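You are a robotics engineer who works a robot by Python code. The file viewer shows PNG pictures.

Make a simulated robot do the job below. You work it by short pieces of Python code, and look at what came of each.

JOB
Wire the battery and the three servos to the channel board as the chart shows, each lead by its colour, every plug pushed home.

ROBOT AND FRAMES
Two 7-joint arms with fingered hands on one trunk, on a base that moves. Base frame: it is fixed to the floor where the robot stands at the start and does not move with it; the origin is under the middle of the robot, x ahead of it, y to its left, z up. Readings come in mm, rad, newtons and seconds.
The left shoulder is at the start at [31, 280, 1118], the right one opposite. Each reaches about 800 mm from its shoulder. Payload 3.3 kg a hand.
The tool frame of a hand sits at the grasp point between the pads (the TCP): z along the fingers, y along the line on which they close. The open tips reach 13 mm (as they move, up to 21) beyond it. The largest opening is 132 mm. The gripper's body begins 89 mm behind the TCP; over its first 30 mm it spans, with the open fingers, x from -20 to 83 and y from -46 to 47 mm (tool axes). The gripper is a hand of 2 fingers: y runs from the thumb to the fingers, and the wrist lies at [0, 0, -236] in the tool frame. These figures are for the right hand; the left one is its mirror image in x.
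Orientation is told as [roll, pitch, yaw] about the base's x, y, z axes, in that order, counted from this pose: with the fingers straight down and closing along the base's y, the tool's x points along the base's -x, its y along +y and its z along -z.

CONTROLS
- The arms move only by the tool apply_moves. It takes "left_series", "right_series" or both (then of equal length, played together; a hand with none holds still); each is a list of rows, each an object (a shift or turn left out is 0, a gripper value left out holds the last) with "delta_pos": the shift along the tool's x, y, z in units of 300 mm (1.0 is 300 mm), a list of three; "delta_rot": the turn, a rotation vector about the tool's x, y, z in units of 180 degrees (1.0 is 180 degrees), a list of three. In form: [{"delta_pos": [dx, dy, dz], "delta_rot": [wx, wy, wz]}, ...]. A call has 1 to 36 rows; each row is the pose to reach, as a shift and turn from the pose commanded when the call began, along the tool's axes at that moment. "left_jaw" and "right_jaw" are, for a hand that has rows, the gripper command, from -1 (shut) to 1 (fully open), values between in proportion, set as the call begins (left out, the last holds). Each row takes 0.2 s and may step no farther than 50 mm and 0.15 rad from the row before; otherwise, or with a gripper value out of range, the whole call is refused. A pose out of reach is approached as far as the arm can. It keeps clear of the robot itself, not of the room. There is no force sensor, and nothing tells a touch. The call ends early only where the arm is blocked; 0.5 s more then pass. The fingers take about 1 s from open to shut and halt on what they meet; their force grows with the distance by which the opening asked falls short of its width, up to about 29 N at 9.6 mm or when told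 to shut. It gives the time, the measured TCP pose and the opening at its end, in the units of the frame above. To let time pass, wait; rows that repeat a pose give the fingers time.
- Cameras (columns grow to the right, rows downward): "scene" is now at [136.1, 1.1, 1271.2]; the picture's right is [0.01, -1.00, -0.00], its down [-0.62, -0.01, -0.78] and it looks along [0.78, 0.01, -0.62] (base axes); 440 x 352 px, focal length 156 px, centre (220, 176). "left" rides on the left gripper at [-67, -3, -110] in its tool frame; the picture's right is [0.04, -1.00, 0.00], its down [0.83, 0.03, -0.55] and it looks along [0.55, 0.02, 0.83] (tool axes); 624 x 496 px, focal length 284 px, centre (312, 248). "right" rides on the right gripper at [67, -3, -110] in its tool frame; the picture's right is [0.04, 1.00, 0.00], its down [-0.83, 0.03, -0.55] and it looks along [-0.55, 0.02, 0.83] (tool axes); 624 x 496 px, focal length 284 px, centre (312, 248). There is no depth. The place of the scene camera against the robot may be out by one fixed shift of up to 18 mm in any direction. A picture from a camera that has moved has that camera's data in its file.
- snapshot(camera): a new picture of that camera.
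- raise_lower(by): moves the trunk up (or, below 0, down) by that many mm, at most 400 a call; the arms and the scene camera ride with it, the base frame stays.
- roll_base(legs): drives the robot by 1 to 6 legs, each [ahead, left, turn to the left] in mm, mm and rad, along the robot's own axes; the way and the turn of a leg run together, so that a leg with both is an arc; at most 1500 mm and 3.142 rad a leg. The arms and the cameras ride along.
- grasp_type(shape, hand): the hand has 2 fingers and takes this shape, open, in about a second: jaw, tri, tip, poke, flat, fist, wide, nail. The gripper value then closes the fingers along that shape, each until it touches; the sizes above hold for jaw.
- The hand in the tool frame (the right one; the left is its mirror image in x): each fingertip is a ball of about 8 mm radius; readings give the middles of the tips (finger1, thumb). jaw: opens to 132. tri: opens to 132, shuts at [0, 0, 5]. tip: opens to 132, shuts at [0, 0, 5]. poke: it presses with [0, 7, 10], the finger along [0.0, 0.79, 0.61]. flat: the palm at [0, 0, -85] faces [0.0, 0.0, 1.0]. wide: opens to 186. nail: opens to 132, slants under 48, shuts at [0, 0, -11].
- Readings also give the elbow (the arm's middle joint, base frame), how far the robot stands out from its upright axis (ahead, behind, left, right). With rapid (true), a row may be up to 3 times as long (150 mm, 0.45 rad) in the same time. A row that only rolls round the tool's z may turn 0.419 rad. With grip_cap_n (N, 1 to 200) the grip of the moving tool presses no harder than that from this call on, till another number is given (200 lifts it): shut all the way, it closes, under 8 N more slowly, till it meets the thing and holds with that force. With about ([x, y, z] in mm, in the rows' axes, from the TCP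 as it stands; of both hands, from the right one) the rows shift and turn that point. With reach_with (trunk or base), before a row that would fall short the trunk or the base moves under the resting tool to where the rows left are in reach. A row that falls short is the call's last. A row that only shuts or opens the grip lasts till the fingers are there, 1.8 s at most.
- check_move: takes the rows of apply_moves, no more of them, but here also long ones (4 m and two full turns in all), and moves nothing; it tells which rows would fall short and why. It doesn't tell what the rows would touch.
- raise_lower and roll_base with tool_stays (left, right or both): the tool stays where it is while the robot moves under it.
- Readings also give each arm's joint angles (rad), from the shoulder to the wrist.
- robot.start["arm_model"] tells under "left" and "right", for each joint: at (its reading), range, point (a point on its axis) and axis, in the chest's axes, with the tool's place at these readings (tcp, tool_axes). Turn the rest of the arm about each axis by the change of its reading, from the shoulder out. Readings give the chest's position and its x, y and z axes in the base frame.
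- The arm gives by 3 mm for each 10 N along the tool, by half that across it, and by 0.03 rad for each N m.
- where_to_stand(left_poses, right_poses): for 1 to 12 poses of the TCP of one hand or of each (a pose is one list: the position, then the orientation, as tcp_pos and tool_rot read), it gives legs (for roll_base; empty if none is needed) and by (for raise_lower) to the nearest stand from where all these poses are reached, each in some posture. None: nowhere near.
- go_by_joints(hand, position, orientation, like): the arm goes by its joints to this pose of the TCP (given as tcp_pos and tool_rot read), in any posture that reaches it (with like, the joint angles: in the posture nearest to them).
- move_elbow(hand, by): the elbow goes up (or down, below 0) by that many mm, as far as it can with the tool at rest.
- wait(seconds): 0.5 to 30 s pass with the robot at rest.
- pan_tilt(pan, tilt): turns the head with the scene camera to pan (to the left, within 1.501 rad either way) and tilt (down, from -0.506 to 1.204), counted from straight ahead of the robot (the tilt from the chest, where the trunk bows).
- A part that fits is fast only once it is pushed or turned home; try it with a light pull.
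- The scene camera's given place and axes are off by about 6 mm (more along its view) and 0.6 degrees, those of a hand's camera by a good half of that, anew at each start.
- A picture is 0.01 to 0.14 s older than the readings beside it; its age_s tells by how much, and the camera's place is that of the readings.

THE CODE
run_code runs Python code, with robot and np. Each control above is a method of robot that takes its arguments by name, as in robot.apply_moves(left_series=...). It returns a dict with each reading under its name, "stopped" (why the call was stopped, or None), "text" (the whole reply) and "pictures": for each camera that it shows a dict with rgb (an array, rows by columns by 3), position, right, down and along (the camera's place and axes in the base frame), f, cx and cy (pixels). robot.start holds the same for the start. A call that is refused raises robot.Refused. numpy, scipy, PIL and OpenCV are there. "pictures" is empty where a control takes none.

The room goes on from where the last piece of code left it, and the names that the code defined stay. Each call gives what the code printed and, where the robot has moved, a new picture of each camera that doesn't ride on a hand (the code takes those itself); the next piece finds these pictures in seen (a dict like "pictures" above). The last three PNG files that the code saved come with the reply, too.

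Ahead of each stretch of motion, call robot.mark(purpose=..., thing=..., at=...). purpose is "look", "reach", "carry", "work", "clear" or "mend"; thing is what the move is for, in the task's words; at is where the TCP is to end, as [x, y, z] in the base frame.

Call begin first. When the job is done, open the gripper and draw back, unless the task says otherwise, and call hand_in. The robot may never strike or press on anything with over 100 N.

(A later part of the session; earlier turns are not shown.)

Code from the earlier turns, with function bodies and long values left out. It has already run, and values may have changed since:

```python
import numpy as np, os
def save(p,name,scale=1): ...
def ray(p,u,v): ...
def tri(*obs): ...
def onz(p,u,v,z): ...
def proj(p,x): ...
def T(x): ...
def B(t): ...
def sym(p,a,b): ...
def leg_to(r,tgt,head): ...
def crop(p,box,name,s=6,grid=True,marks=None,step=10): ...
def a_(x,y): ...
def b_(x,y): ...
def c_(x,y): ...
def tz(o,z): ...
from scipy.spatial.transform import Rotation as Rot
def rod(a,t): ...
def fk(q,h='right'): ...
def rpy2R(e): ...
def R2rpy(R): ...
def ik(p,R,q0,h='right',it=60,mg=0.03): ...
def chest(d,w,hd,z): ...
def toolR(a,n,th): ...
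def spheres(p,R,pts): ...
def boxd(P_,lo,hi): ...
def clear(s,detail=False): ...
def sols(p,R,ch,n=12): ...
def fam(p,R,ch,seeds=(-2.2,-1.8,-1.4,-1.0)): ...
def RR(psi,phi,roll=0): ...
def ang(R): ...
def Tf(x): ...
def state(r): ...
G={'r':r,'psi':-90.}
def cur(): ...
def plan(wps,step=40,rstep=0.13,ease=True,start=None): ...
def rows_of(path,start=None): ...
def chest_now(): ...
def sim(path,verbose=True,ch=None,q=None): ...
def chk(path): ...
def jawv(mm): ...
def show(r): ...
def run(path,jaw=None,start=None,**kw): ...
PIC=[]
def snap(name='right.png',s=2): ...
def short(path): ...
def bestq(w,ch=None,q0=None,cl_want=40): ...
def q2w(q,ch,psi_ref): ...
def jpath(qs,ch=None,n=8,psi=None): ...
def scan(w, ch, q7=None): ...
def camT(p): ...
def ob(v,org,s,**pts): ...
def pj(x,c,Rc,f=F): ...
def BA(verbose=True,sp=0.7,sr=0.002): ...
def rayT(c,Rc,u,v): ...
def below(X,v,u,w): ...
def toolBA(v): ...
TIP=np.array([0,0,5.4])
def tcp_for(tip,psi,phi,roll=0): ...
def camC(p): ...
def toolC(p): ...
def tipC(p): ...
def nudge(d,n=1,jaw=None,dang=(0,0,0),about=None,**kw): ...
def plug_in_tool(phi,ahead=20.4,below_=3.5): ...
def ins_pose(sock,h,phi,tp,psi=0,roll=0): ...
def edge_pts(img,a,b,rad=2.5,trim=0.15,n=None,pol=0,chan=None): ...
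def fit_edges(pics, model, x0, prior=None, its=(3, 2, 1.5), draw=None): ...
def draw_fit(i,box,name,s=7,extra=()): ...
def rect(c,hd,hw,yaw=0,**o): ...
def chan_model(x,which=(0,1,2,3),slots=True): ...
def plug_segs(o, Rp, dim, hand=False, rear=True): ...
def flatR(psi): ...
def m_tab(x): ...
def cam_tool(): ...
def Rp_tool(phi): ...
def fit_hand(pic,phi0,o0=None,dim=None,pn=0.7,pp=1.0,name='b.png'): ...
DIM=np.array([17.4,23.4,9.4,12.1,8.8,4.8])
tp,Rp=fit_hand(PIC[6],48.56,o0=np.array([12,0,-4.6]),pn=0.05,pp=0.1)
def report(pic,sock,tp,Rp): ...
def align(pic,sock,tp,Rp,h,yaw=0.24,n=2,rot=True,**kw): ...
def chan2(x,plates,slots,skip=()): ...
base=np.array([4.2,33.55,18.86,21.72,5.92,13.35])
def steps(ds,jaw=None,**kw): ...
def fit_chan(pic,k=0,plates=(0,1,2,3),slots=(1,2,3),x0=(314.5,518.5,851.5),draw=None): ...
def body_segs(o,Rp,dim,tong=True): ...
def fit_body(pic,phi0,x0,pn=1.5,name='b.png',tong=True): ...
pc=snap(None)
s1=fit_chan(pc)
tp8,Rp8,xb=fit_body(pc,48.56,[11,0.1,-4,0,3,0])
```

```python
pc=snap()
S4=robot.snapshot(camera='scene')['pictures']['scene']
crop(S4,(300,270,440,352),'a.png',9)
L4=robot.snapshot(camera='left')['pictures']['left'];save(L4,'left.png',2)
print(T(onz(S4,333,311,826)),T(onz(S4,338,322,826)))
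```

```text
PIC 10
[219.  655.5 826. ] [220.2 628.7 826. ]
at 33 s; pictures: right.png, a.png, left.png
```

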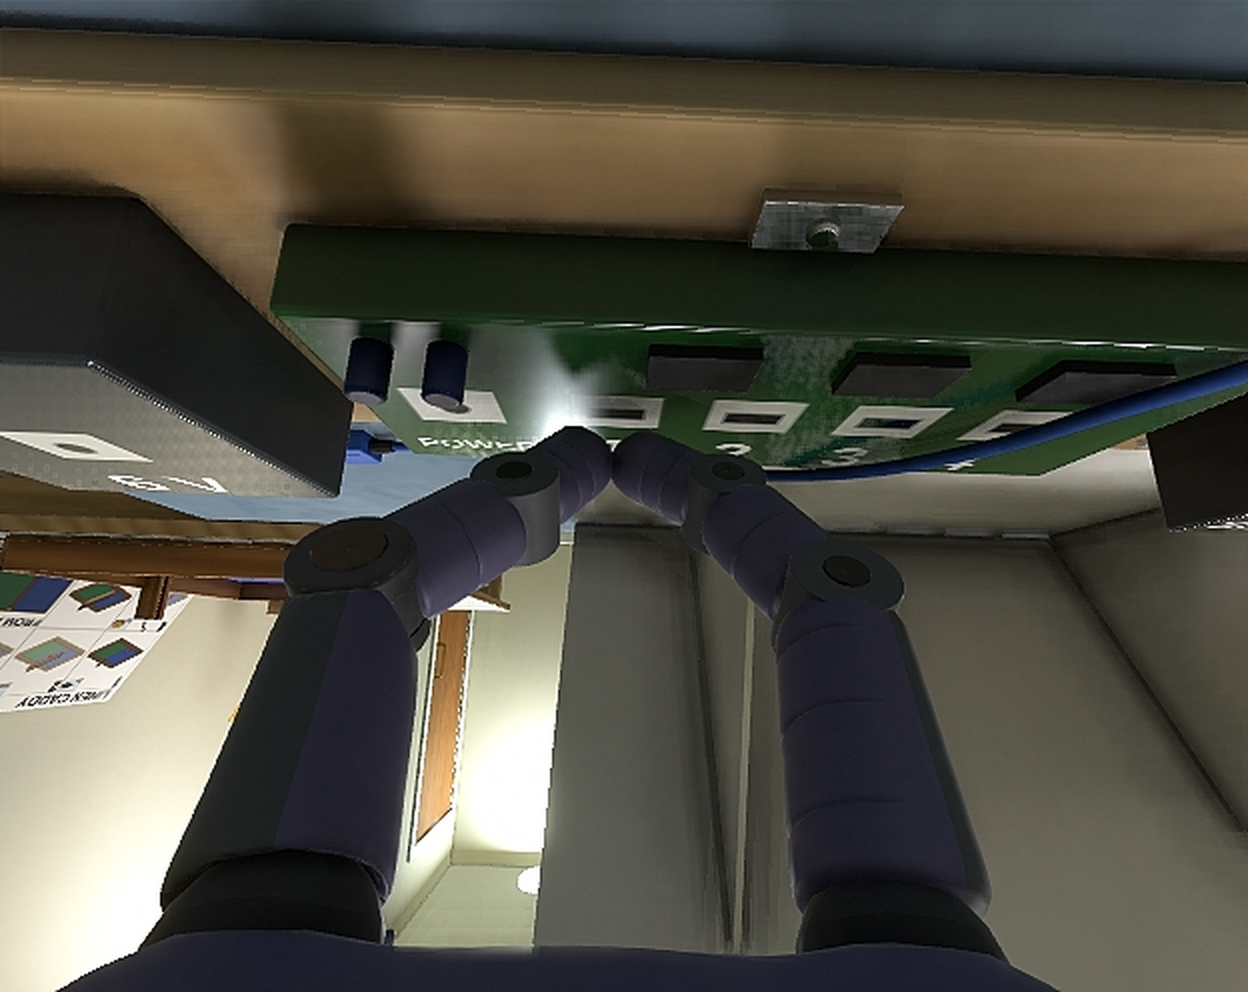

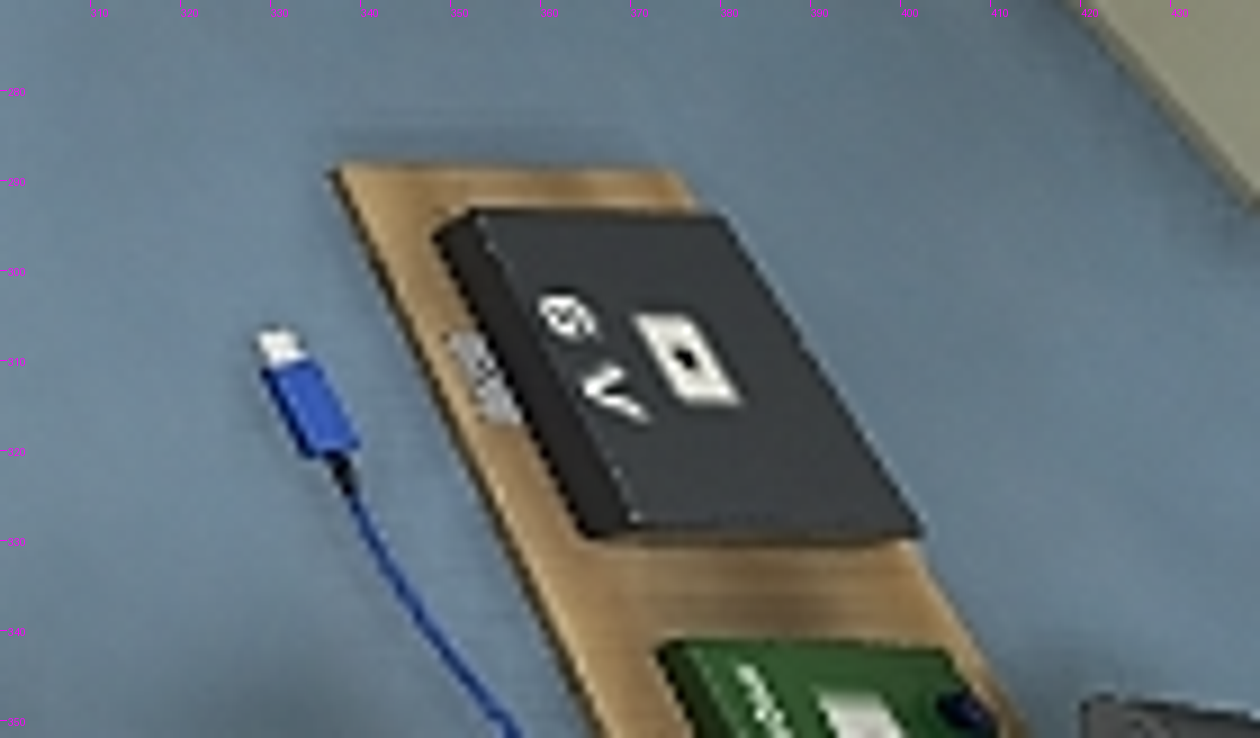

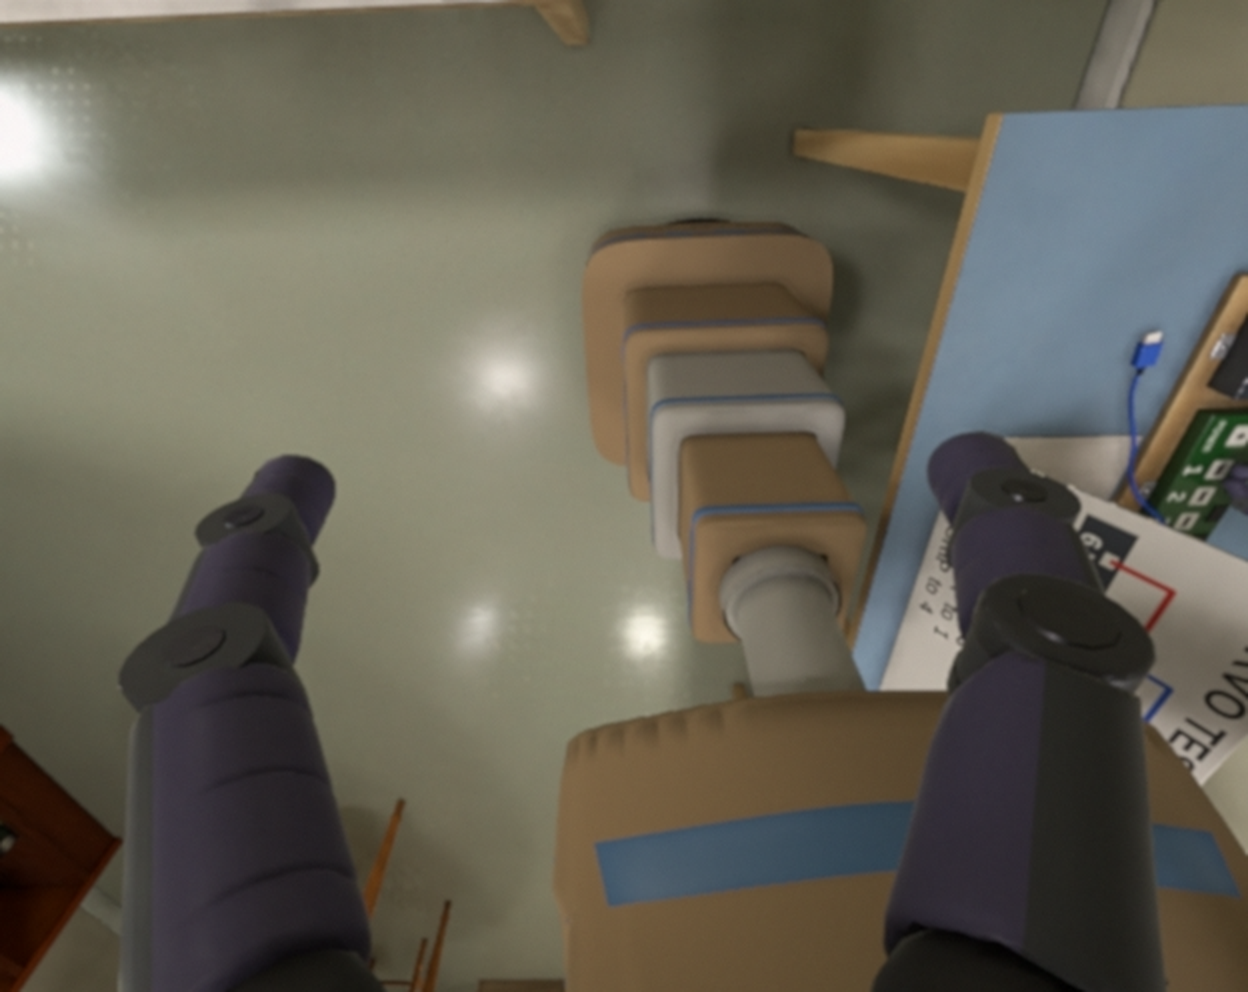

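```python
robot.mark(purpose='mend',thing='blue lead',at=list(B([213,648,835])))
st=toolC(PIC[-1])
p=plan([[345,530,905,-5,-36],[290,640,940,-50,-8]],start=st);print(len(p),short(p),'|',short(plan([[345,530,905,-5,-36],[290,640,940,-50,-8],[213,648,890,-90,0],[213,648,820,-90,0]])));sim(p)
r=run(p,start=st,jaw=40)
r=robot.grasp_type(shape='nail',hand='right');G['r']=r;show(r);print(r['right_fingertips'])
pc=snap()
```

```text
9 every row is in reach | every row is in reach
0 [344. 528. 902.  -4. -37.  -0.] [ 0.99  1.63 -2.03  1.49 -0.54  0.74 -1.59] err 0.0 elb [ 424.  423. 1329.] board (51, 17)
3 [341. 567. 928. -21. -23.   0.] [ 1.1   1.81 -1.88  1.87 -0.65  0.27 -1.19] err 0.0 elb [ 421.  381. 1355.] board (83, 17)
6 [316. 614. 939. -40. -12.   0.] [ 1.18  1.7  -1.75  2.09 -0.85 -0.12 -0.58] err 0.0 elb [ 424.  413. 1342.] board (98, 17)
8 [290. 640. 940. -50.  -8.   0.] [ 1.21  1.54 -1.7   2.14 -1.01 -0.24 -0.18] err 0.0 elb [ 422.  459. 1326.] chart (87, 14)
t 35.5 stop None pose [290.5 635.8 940.7 -49.8  -7.7   0.3] w 39.6 q [ 1.22  1.56 -1.72  2.16 -1.   -0.26 -0.19] elb [ 418.9  453.  1330.8] chest [-148.2  404.1 1344.8]
t 36.4 stop None pose [290.7 635.8 940.7 -49.7  -7.7   0.3] w 130.9 q [ 1.22  1.56 -1.72  2.16 -1.   -0.26 -0.19] elb [ 418.9  453.  1330.8] chest [-148.1  404.  1344.8]
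[[-0.2, 72.7, 6.0], [0.4, -73.9, 5.1]]
PIC 11
at 36 s; pictures: scene, right.png
```

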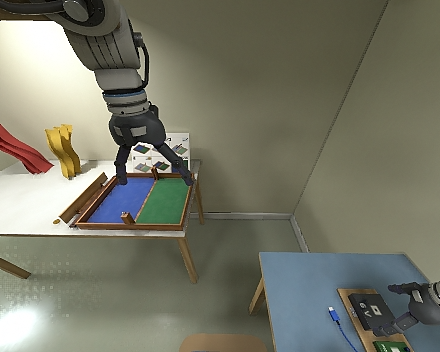

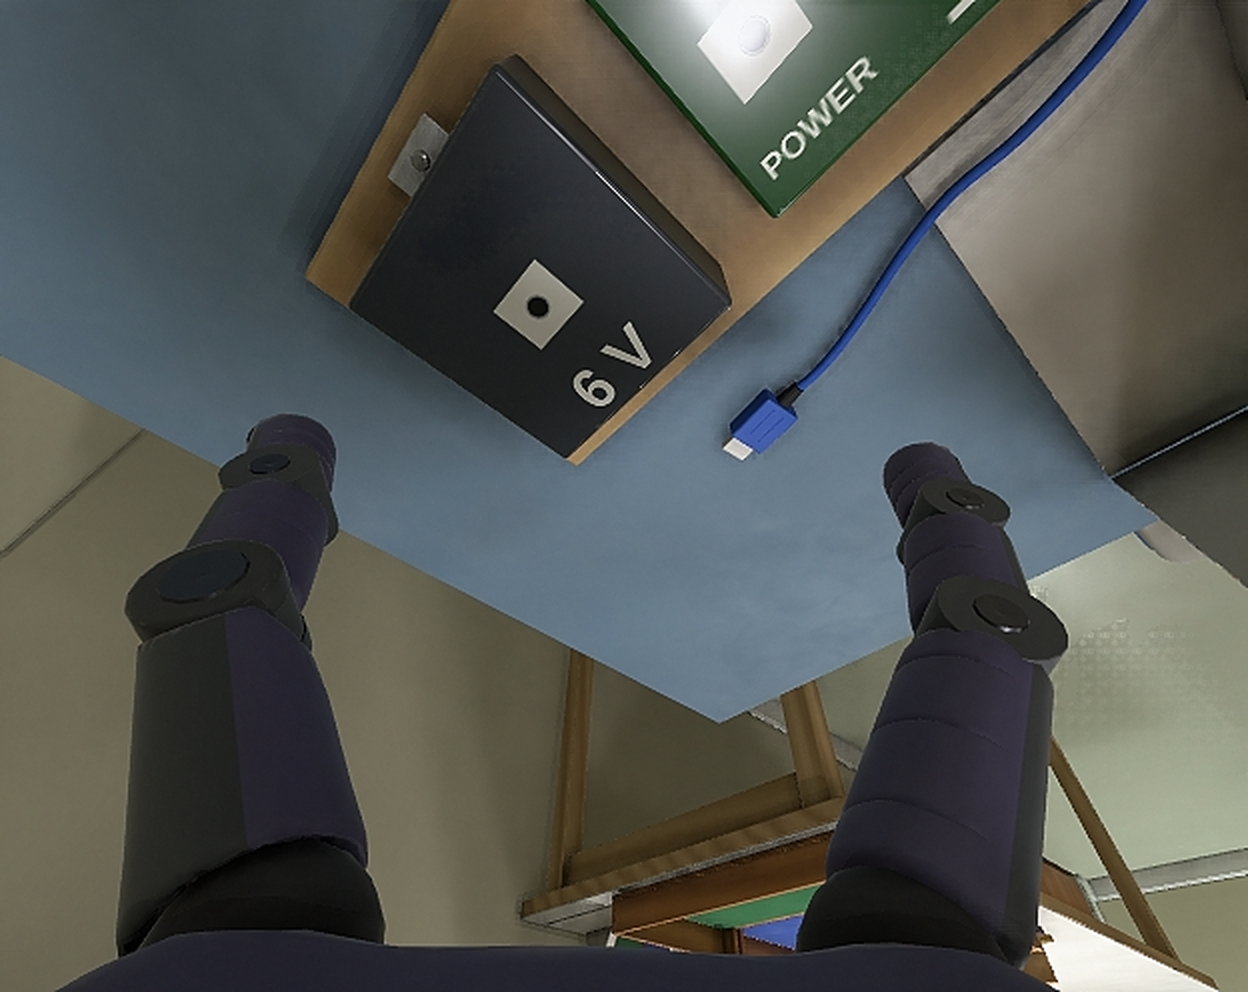

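```python
from scipy.spatial import ConvexHull
CH={'blue':(-0.8,-0.6,1.4),'green':(-0.8,1.5,-0.7),'yellow':(0.8,0.6,-1.4),'red':(1.4,-0.7,-0.7)}
ZT=820.7
def box_pts(o,Rp,dim,ins=0.25):
    W,L,Tk=dim[:3];return np.array([o+Rp@np.array([a,s*(W/2-0.05),n*(Tk/2-ins)]) for a in(-0.05,-L+0.05) for s in(1,-1) for n in(1,-1)])
def fit_lying(pic,o0,psi0,col,dim=None,free_z=0.3,name='a.png',its=(5,3,2,1.5),zt=None):
    dim=DIM if dim is None else dim;cam=camC(pic);z0=(zt or ZT)+dim[2]/2
    x=np.r_[o0[:2],z0,psi0]
    for rad in its:
        hv=ConvexHull([pj(q,*cam) for q in box_pts(x[:3],flatR(x[3]),dim)]).vertices
        def model(x):
            Rp=flatR(x[3]);b=box_pts(x[:3],Rp,dim);f=lambda a,s,n:x[:3]+Rp@np.array([a,s,n]);tw,tl,tt=dim[3:]
            segs=[(b[hv[i]],b[hv[(i+1)%len(hv)]],dict(chan=CH[col],trim=0.1)) for i in range(len(hv))]
            return [segs]
        x,sd,e=fit_edges([(pic,cam)],model,x,prior=lambda x:np.r_[(x[2]-z0)/free_z],its=(rad,))
    c=pj(x[:3]-flatR(x[3])[:,0]*8,*cam).astype(int)
    if name: draw_fit(0,(c[0]-45,c[1]-45,c[0]+45,c[1]+45),name,8)
    print('lying',x,'sd',sd,'e',round(e,2));return x
def hit(pic,u,v,z):
    c,Rc=camC(pic);d=rayT(c,Rc,u,v);return c+d*(z-c[2])/d[2]
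def guess(pic,front,rear,z=829):
    a=hit(pic,*front,z);b=hit(pic,*rear,z);return a,np.degrees(np.arctan2(*(a-b)[[1,0]]))
o0,ps=guess(PIC[-1],(746/2,445/2),(781/2,401/2));print(o0,ps)
xl=fit_lying(PIC[-1],o0,ps,'blue')
ctr=xl[:3]-flatR(xl[3])[:,0]*11.7
st=toolC(PIC[-1]);tg=np.r_[ctr[:2],860,xl[3]-180,0,0]
p=plan([[235,645,915,-80,-2],tg],start=st);print(tg,short(p));sim(p)
r=run(p,start=st,jaw=30,grip_cap_n=5);print(r['right_fingertips'])
pc=snap();crop(pc,(205,170,415,320),'b.png',7)
```

```text
[200.86 650.32 829.  ] 106.09608662250233
lying [186.87 656.43 807.36  96.36] sd [1.46 0.59 1.91 1.49] e 3.23
[188.17 644.8  860.   -83.64   0.     0.  ] every row is in reach
0 [286. 638. 939. -57.  -7.   0.] [ 1.22  1.51 -1.72  2.16 -1.04 -0.29 -0.02] err 0.0 elb [ 421.  465. 1325.] chart (82, 14)
3 [250. 645. 924. -77.  -3.   0.] [ 1.21  1.3  -1.73  2.16 -1.15 -0.38  0.56] err 0.0 elb [ 405.  520. 1304.] chart (62, 12)
6 [188. 645. 860. -84.  -0.   0.] [ 1.08  0.99 -1.78  2.   -1.08 -0.5   0.81] err 0.0 elb [ 360.  581. 1253.] chart (33, 16)
t 38.3 stop None pose [186.9 646.4 858.7 -83.5   0.1  -0.2] w 42.3 q [ 1.05  1.01 -1.74  2.02 -1.09 -0.51  0.8 ] elb [ 358.3  576.5 1251.6] chest [-148.3  405.6 1345. ]
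[[0.7, 23.3, -11.1], [0.6, -28.5, -12.4]]
PIC 12
at 38 s; pictures: scene, a.png, right.png, b.png
```

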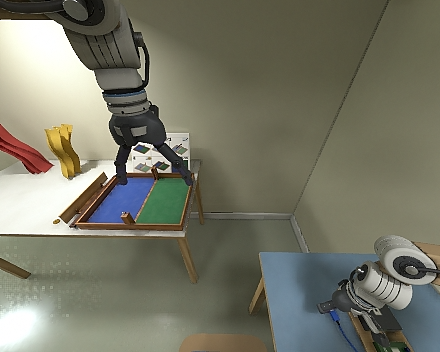

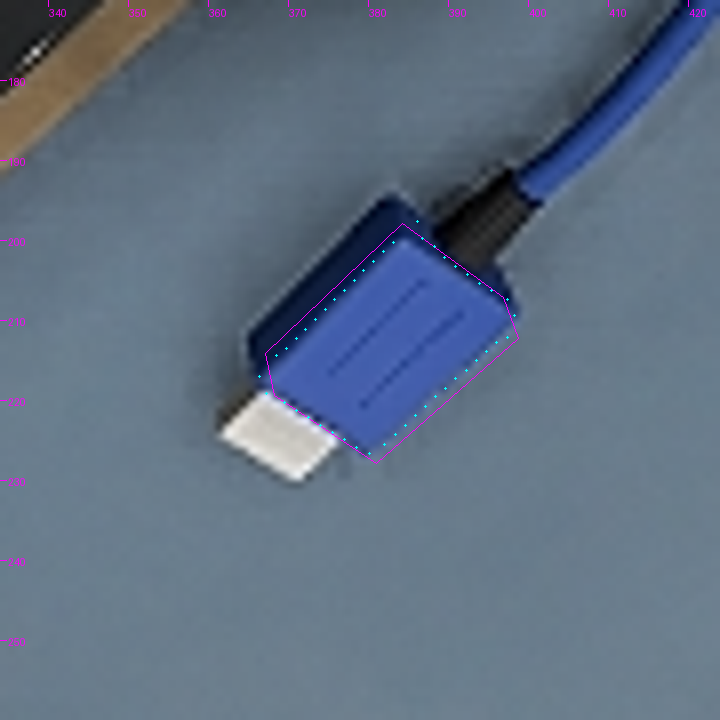

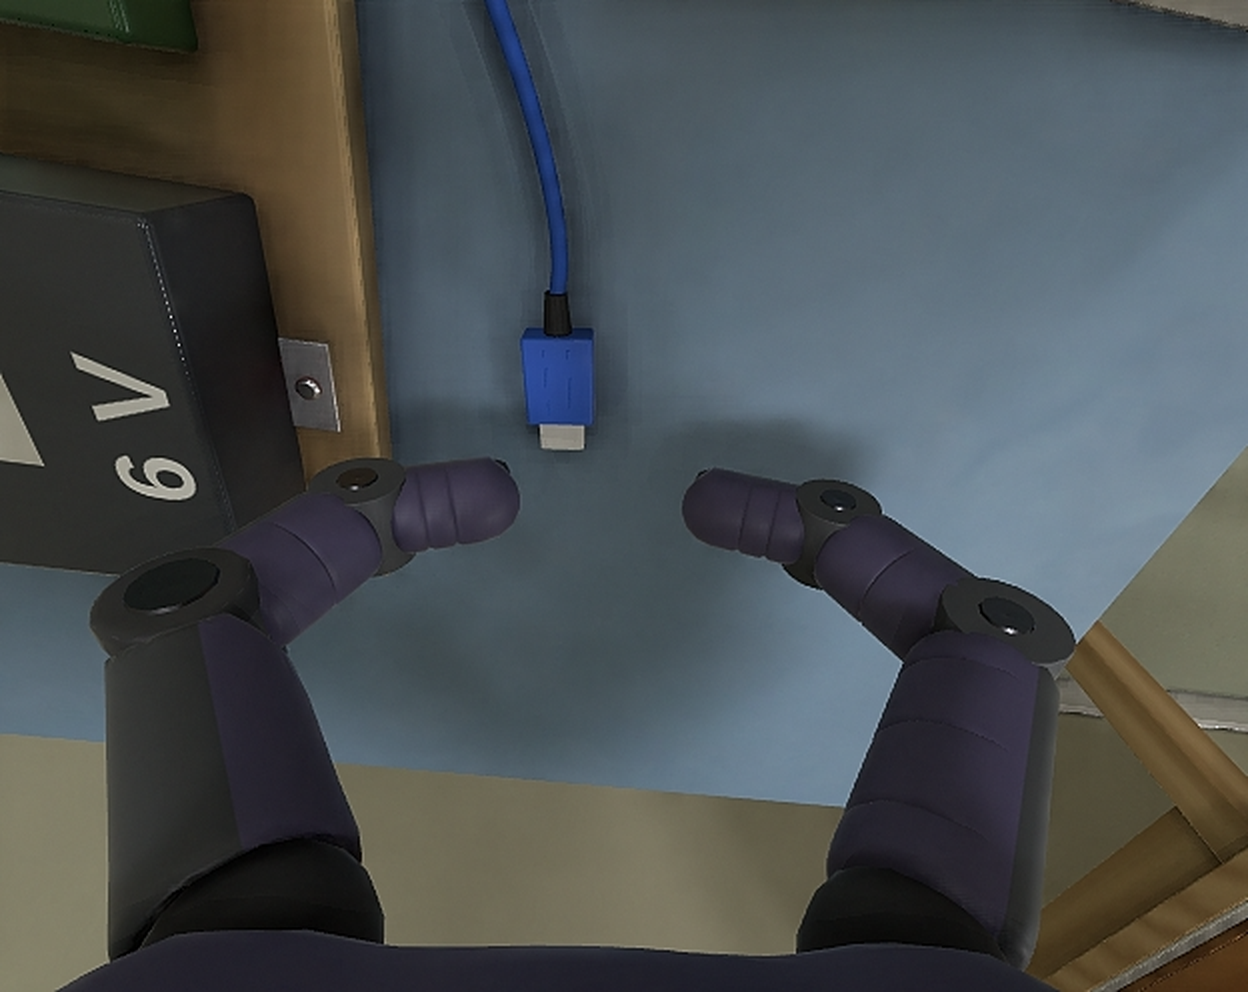

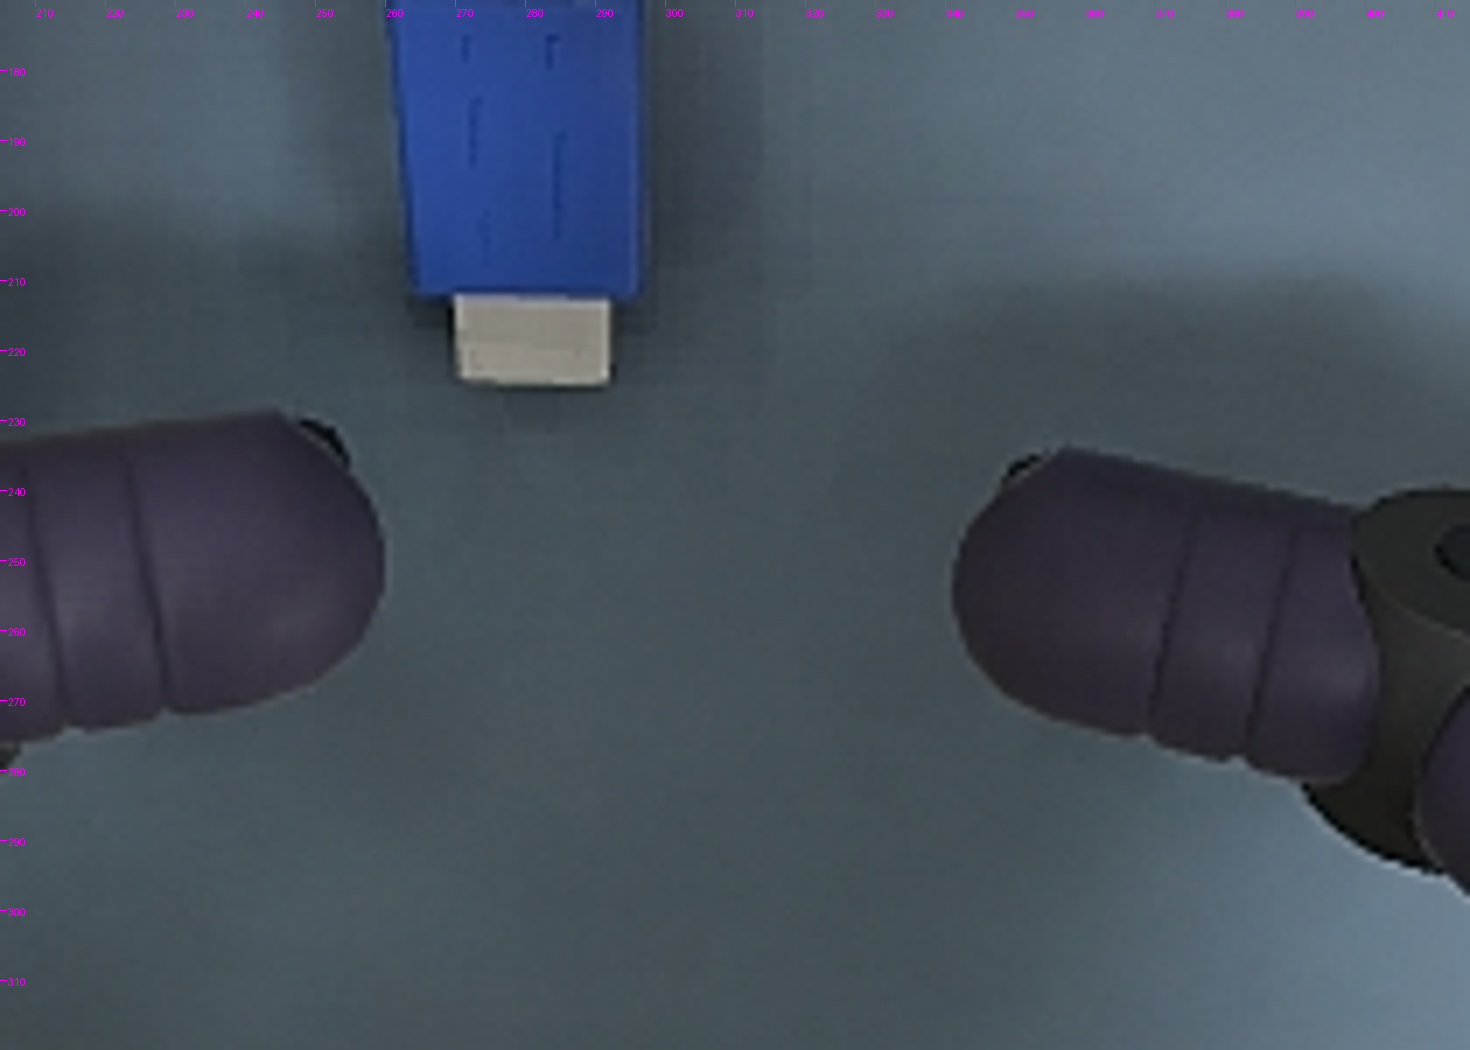

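```python
def top_segs(o,Rp,dim):
    W,L,Tk,tw,tl,tt=dim;f=lambda a,s,n:o+Rp@np.array([a,s,n]);h=Tk/2-0.3;w=W/2-0.1
    return [(f(0,w,h),f(-L,w,h),{}),(f(0,-w,h),f(-L,-w,h),{}),(f(0,w,h),f(0,-w,h),dict(trim=0.1)),(f(-L,w,h),f(-L,-w,h),dict(trim=0.1)),
      (f(tl,tw/2,tt/2),f(2,tw/2,tt/2),{}),(f(tl,-tw/2,tt/2),f(2,-tw/2,tt/2),{}),(f(tl,tw/2,tt/2),f(tl,-tw/2,tt/2),{})]
def fit_top(pic,o0,psi0,z=None,name='a.png',its=(3,2,1.5),zsd=None):
    cam=camC(pic);z0=ZT+DIM[2]/2 if z is None else z
    if zsd is None:
        x,sd,e=fit_edges([(pic,cam)],lambda x:[top_segs(np.r_[x[:2],z0],flatR(x[2]),DIM)],np.r_[o0[:2],psi0],its=its);x=np.r_[x[:2],z0,x[2]]
    else:
        x,sd,e=fit_edges([(pic,cam)],lambda x:[top_segs(x[:3],flatR(x[3]),DIM)],np.r_[o0[:2],z0,psi0],prior=lambda x:np.r_[(x[2]-z0)/zsd],its=its)
    c=pj(x[:3]-flatR(x[3])[:,0]*8,*cam).astype(int)
    if name: draw_fit(0,(c[0]-50,c[1]-50,c[0]+50,c[1]+50),name,8)
    print('top',x,'sd',sd,'e',round(e,2));return x
pc=snap(None)
o0,ps=guess(pc,(560/2,424/2),(558.5/2,338/2),830);print(o0,ps)
xl=fit_top(pc,o0,ps);fit_top(pc,o0,ps,zsd=10,name=None)
crop(pc,(205,200,415,310),'b.png',7)
```

```text
PIC 13
[199.71 647.7  830.  ] 96.21551701073919
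top [199.49 648.11 825.4   97.58] sd [0.05 0.05 0.22] e 0.45
top [199.61 649.23 822.9   97.67] sd [0.04 0.14 0.3  0.19] e 0.31
at 38 s; pictures: a.png, b.png
```

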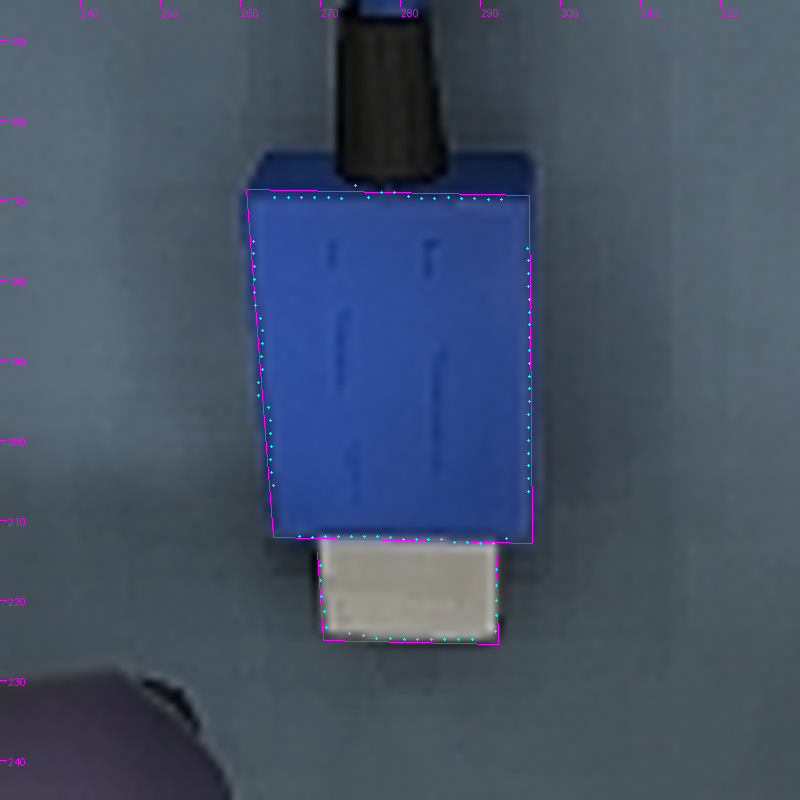

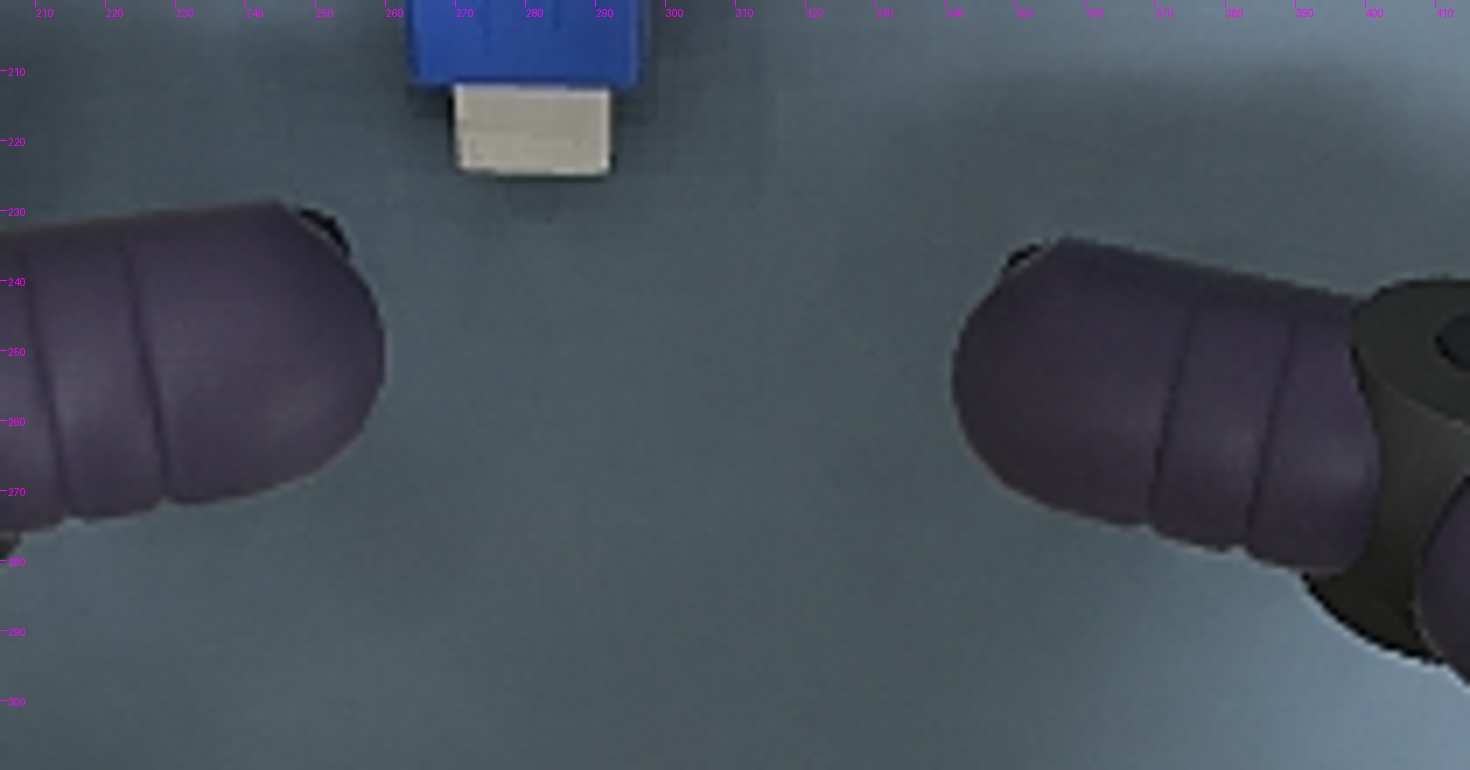

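```python
ctr=xl[:3]-flatR(xl[3])[:,0]*11.7+[0,0.5,0];print(ctr)
st=toolC(PIC[-1]);tg=np.r_[ctr[0]-2.5,ctr[1],ZT+9+8-11.5,xl[3]-180,0,0]
p=plan([[tg[0],tg[1],845,tg[3],0,0],tg],start=st,step=15);print(p)
r=run(p,start=st,jaw=24,grip_cap_n=12);print(r['right_fingertips'])
pc=snap();crop(pc,(205,190,415,310),'b.png',7);print(toolC(pc))
```

```text
[201.03 637.02 825.4 ]
[[194.18 639.65 852.52 -82.82   0.05  -0.01]
 [198.53 637.02 843.13 -82.42   0.     0.  ]
 [198.53 637.02 831.84 -82.42   0.     0.  ]
 [198.53 637.02 826.2  -82.42   0.     0.  ]]
t 39.7 stop None pose [200.  639.8 828.5 -82.6  -0.3  -0.3] w 22.6 q [ 1.    1.02 -1.81  1.93 -0.94 -0.52  0.65] elb [ 363.8  570.4 1244. ] chest [-150.1  406.5 1343.1]
[[0.2, 18.9, -11.5], [-0.6, -20.1, -11.8]]
PIC 14
[199.48 639.85 827.63 -82.71  -0.28  -0.09]
at 40 s; pictures: scene, right.png, b.png
```

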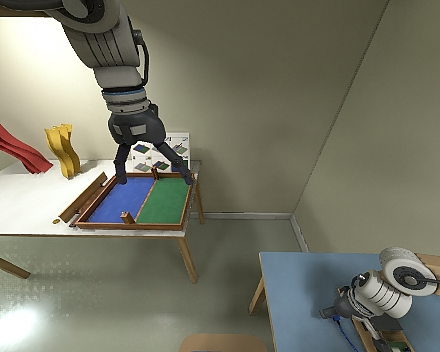

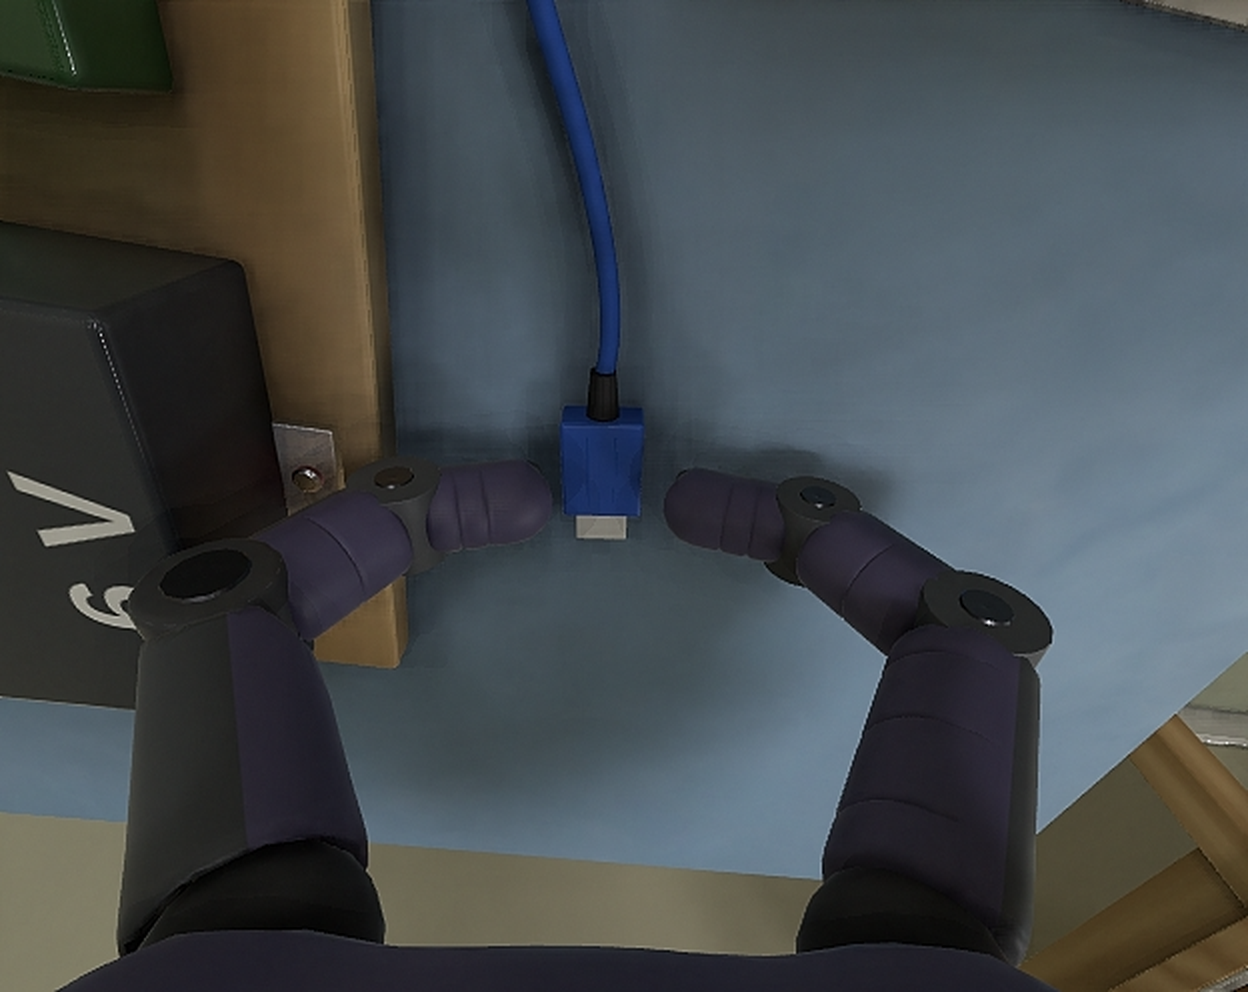

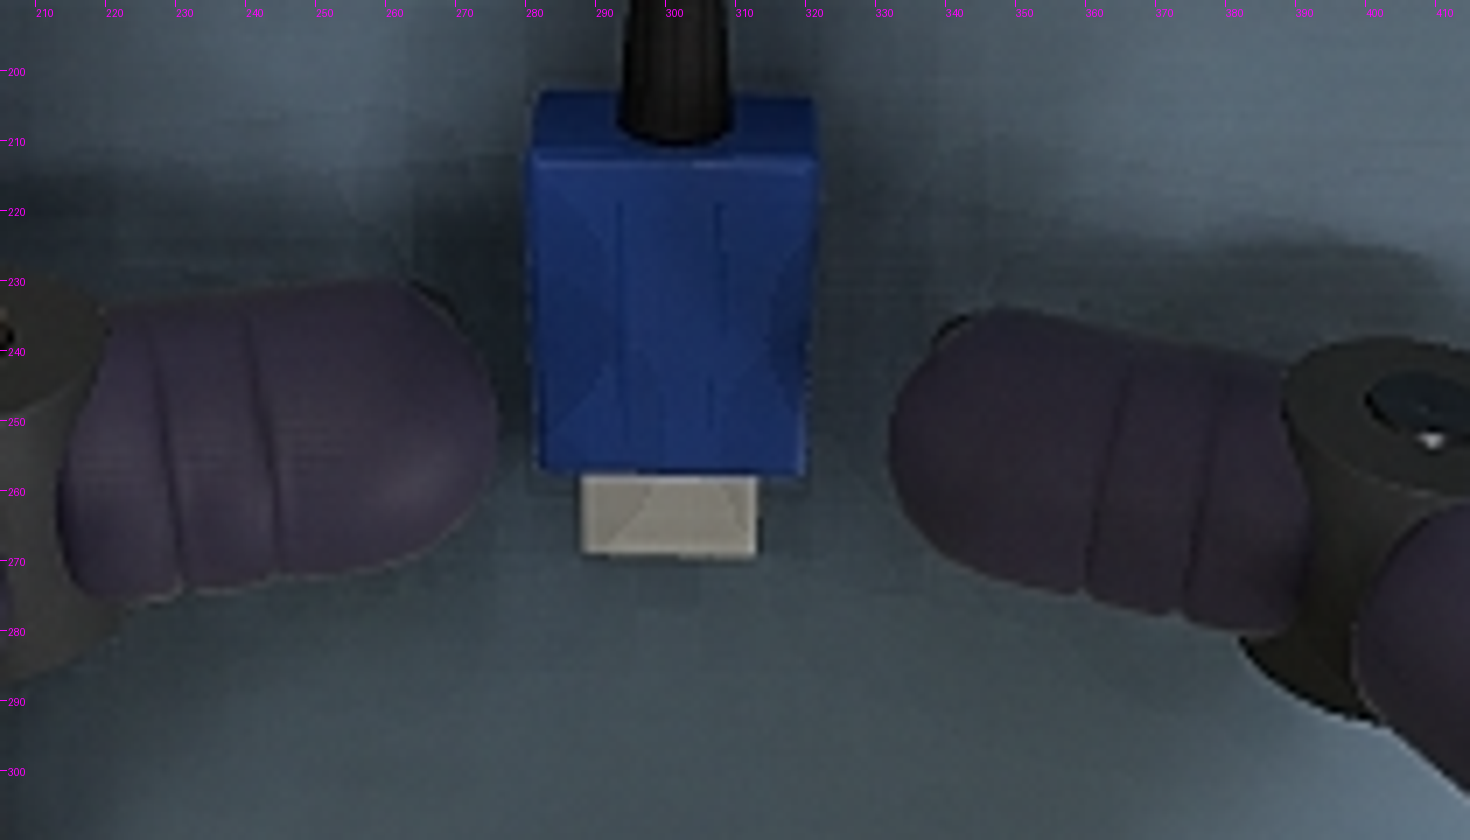

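```python
r=steps([[0.5,-2.5,-4],[0.5,-2.5,-9],[0.5,-2.5,-12]]);print(r['right_fingertips'])
pc=snap(None);crop(pc,(205,190,415,310),'a.png',6);print(toolC(pc))
r=steps([[0,0,0]],jaw=0,grip_cap_n=10);print(r['right_fingertips'])
r=steps([[0,0,8],[0,0,16]]);print(r['right_fingertips'])
pc=snap();crop(pc,(205,190,415,310),'b.png',6);print(toolC(pc))
```

```text
t 40.8 stop None pose [200.5 636.9 816.3 -82.8  -0.3  -0.2] w 22.6 q [ 0.97  1.01 -1.82  1.9  -0.89 -0.53  0.62] elb [ 359.7  566.5 1236.9] chest [-150.5  406.2 1343.2]
[[0.2, 18.9, -11.5], [-0.6, -20.1, -11.8]]
PIC 15
[199.86 636.45 815.56 -82.8   -0.39  -0.08]
t 41.9 stop None pose [201.2 636.  815.6 -82.8  -0.3  -0.2] w 15.1 q [ 0.97  1.01 -1.82  1.89 -0.89 -0.53  0.62] elb [ 359.7  566.5 1236.9] chest [-150.   406.4 1343.2]
[[-0.8, 13.9, -11.9], [-0.1, -16.0, -12.2]]
t 43.3 stop None pose [200.2 635.4 832.8 -82.8  -0.3  -0.3] w 14.3 q [ 1.    1.03 -1.8   1.96 -0.95 -0.53  0.67] elb [ 362.7  566.2 1245.3] chest [-150.1  406.4 1343.2]
[[-0.6, 14.2, -11.0], [-0.1, -16.0, -12.2]]
PIC 16
[199.04 635.66 832.04 -82.72  -0.29  -0.1 ]
at 43 s; pictures: scene, a.png, right.png, b.png
```

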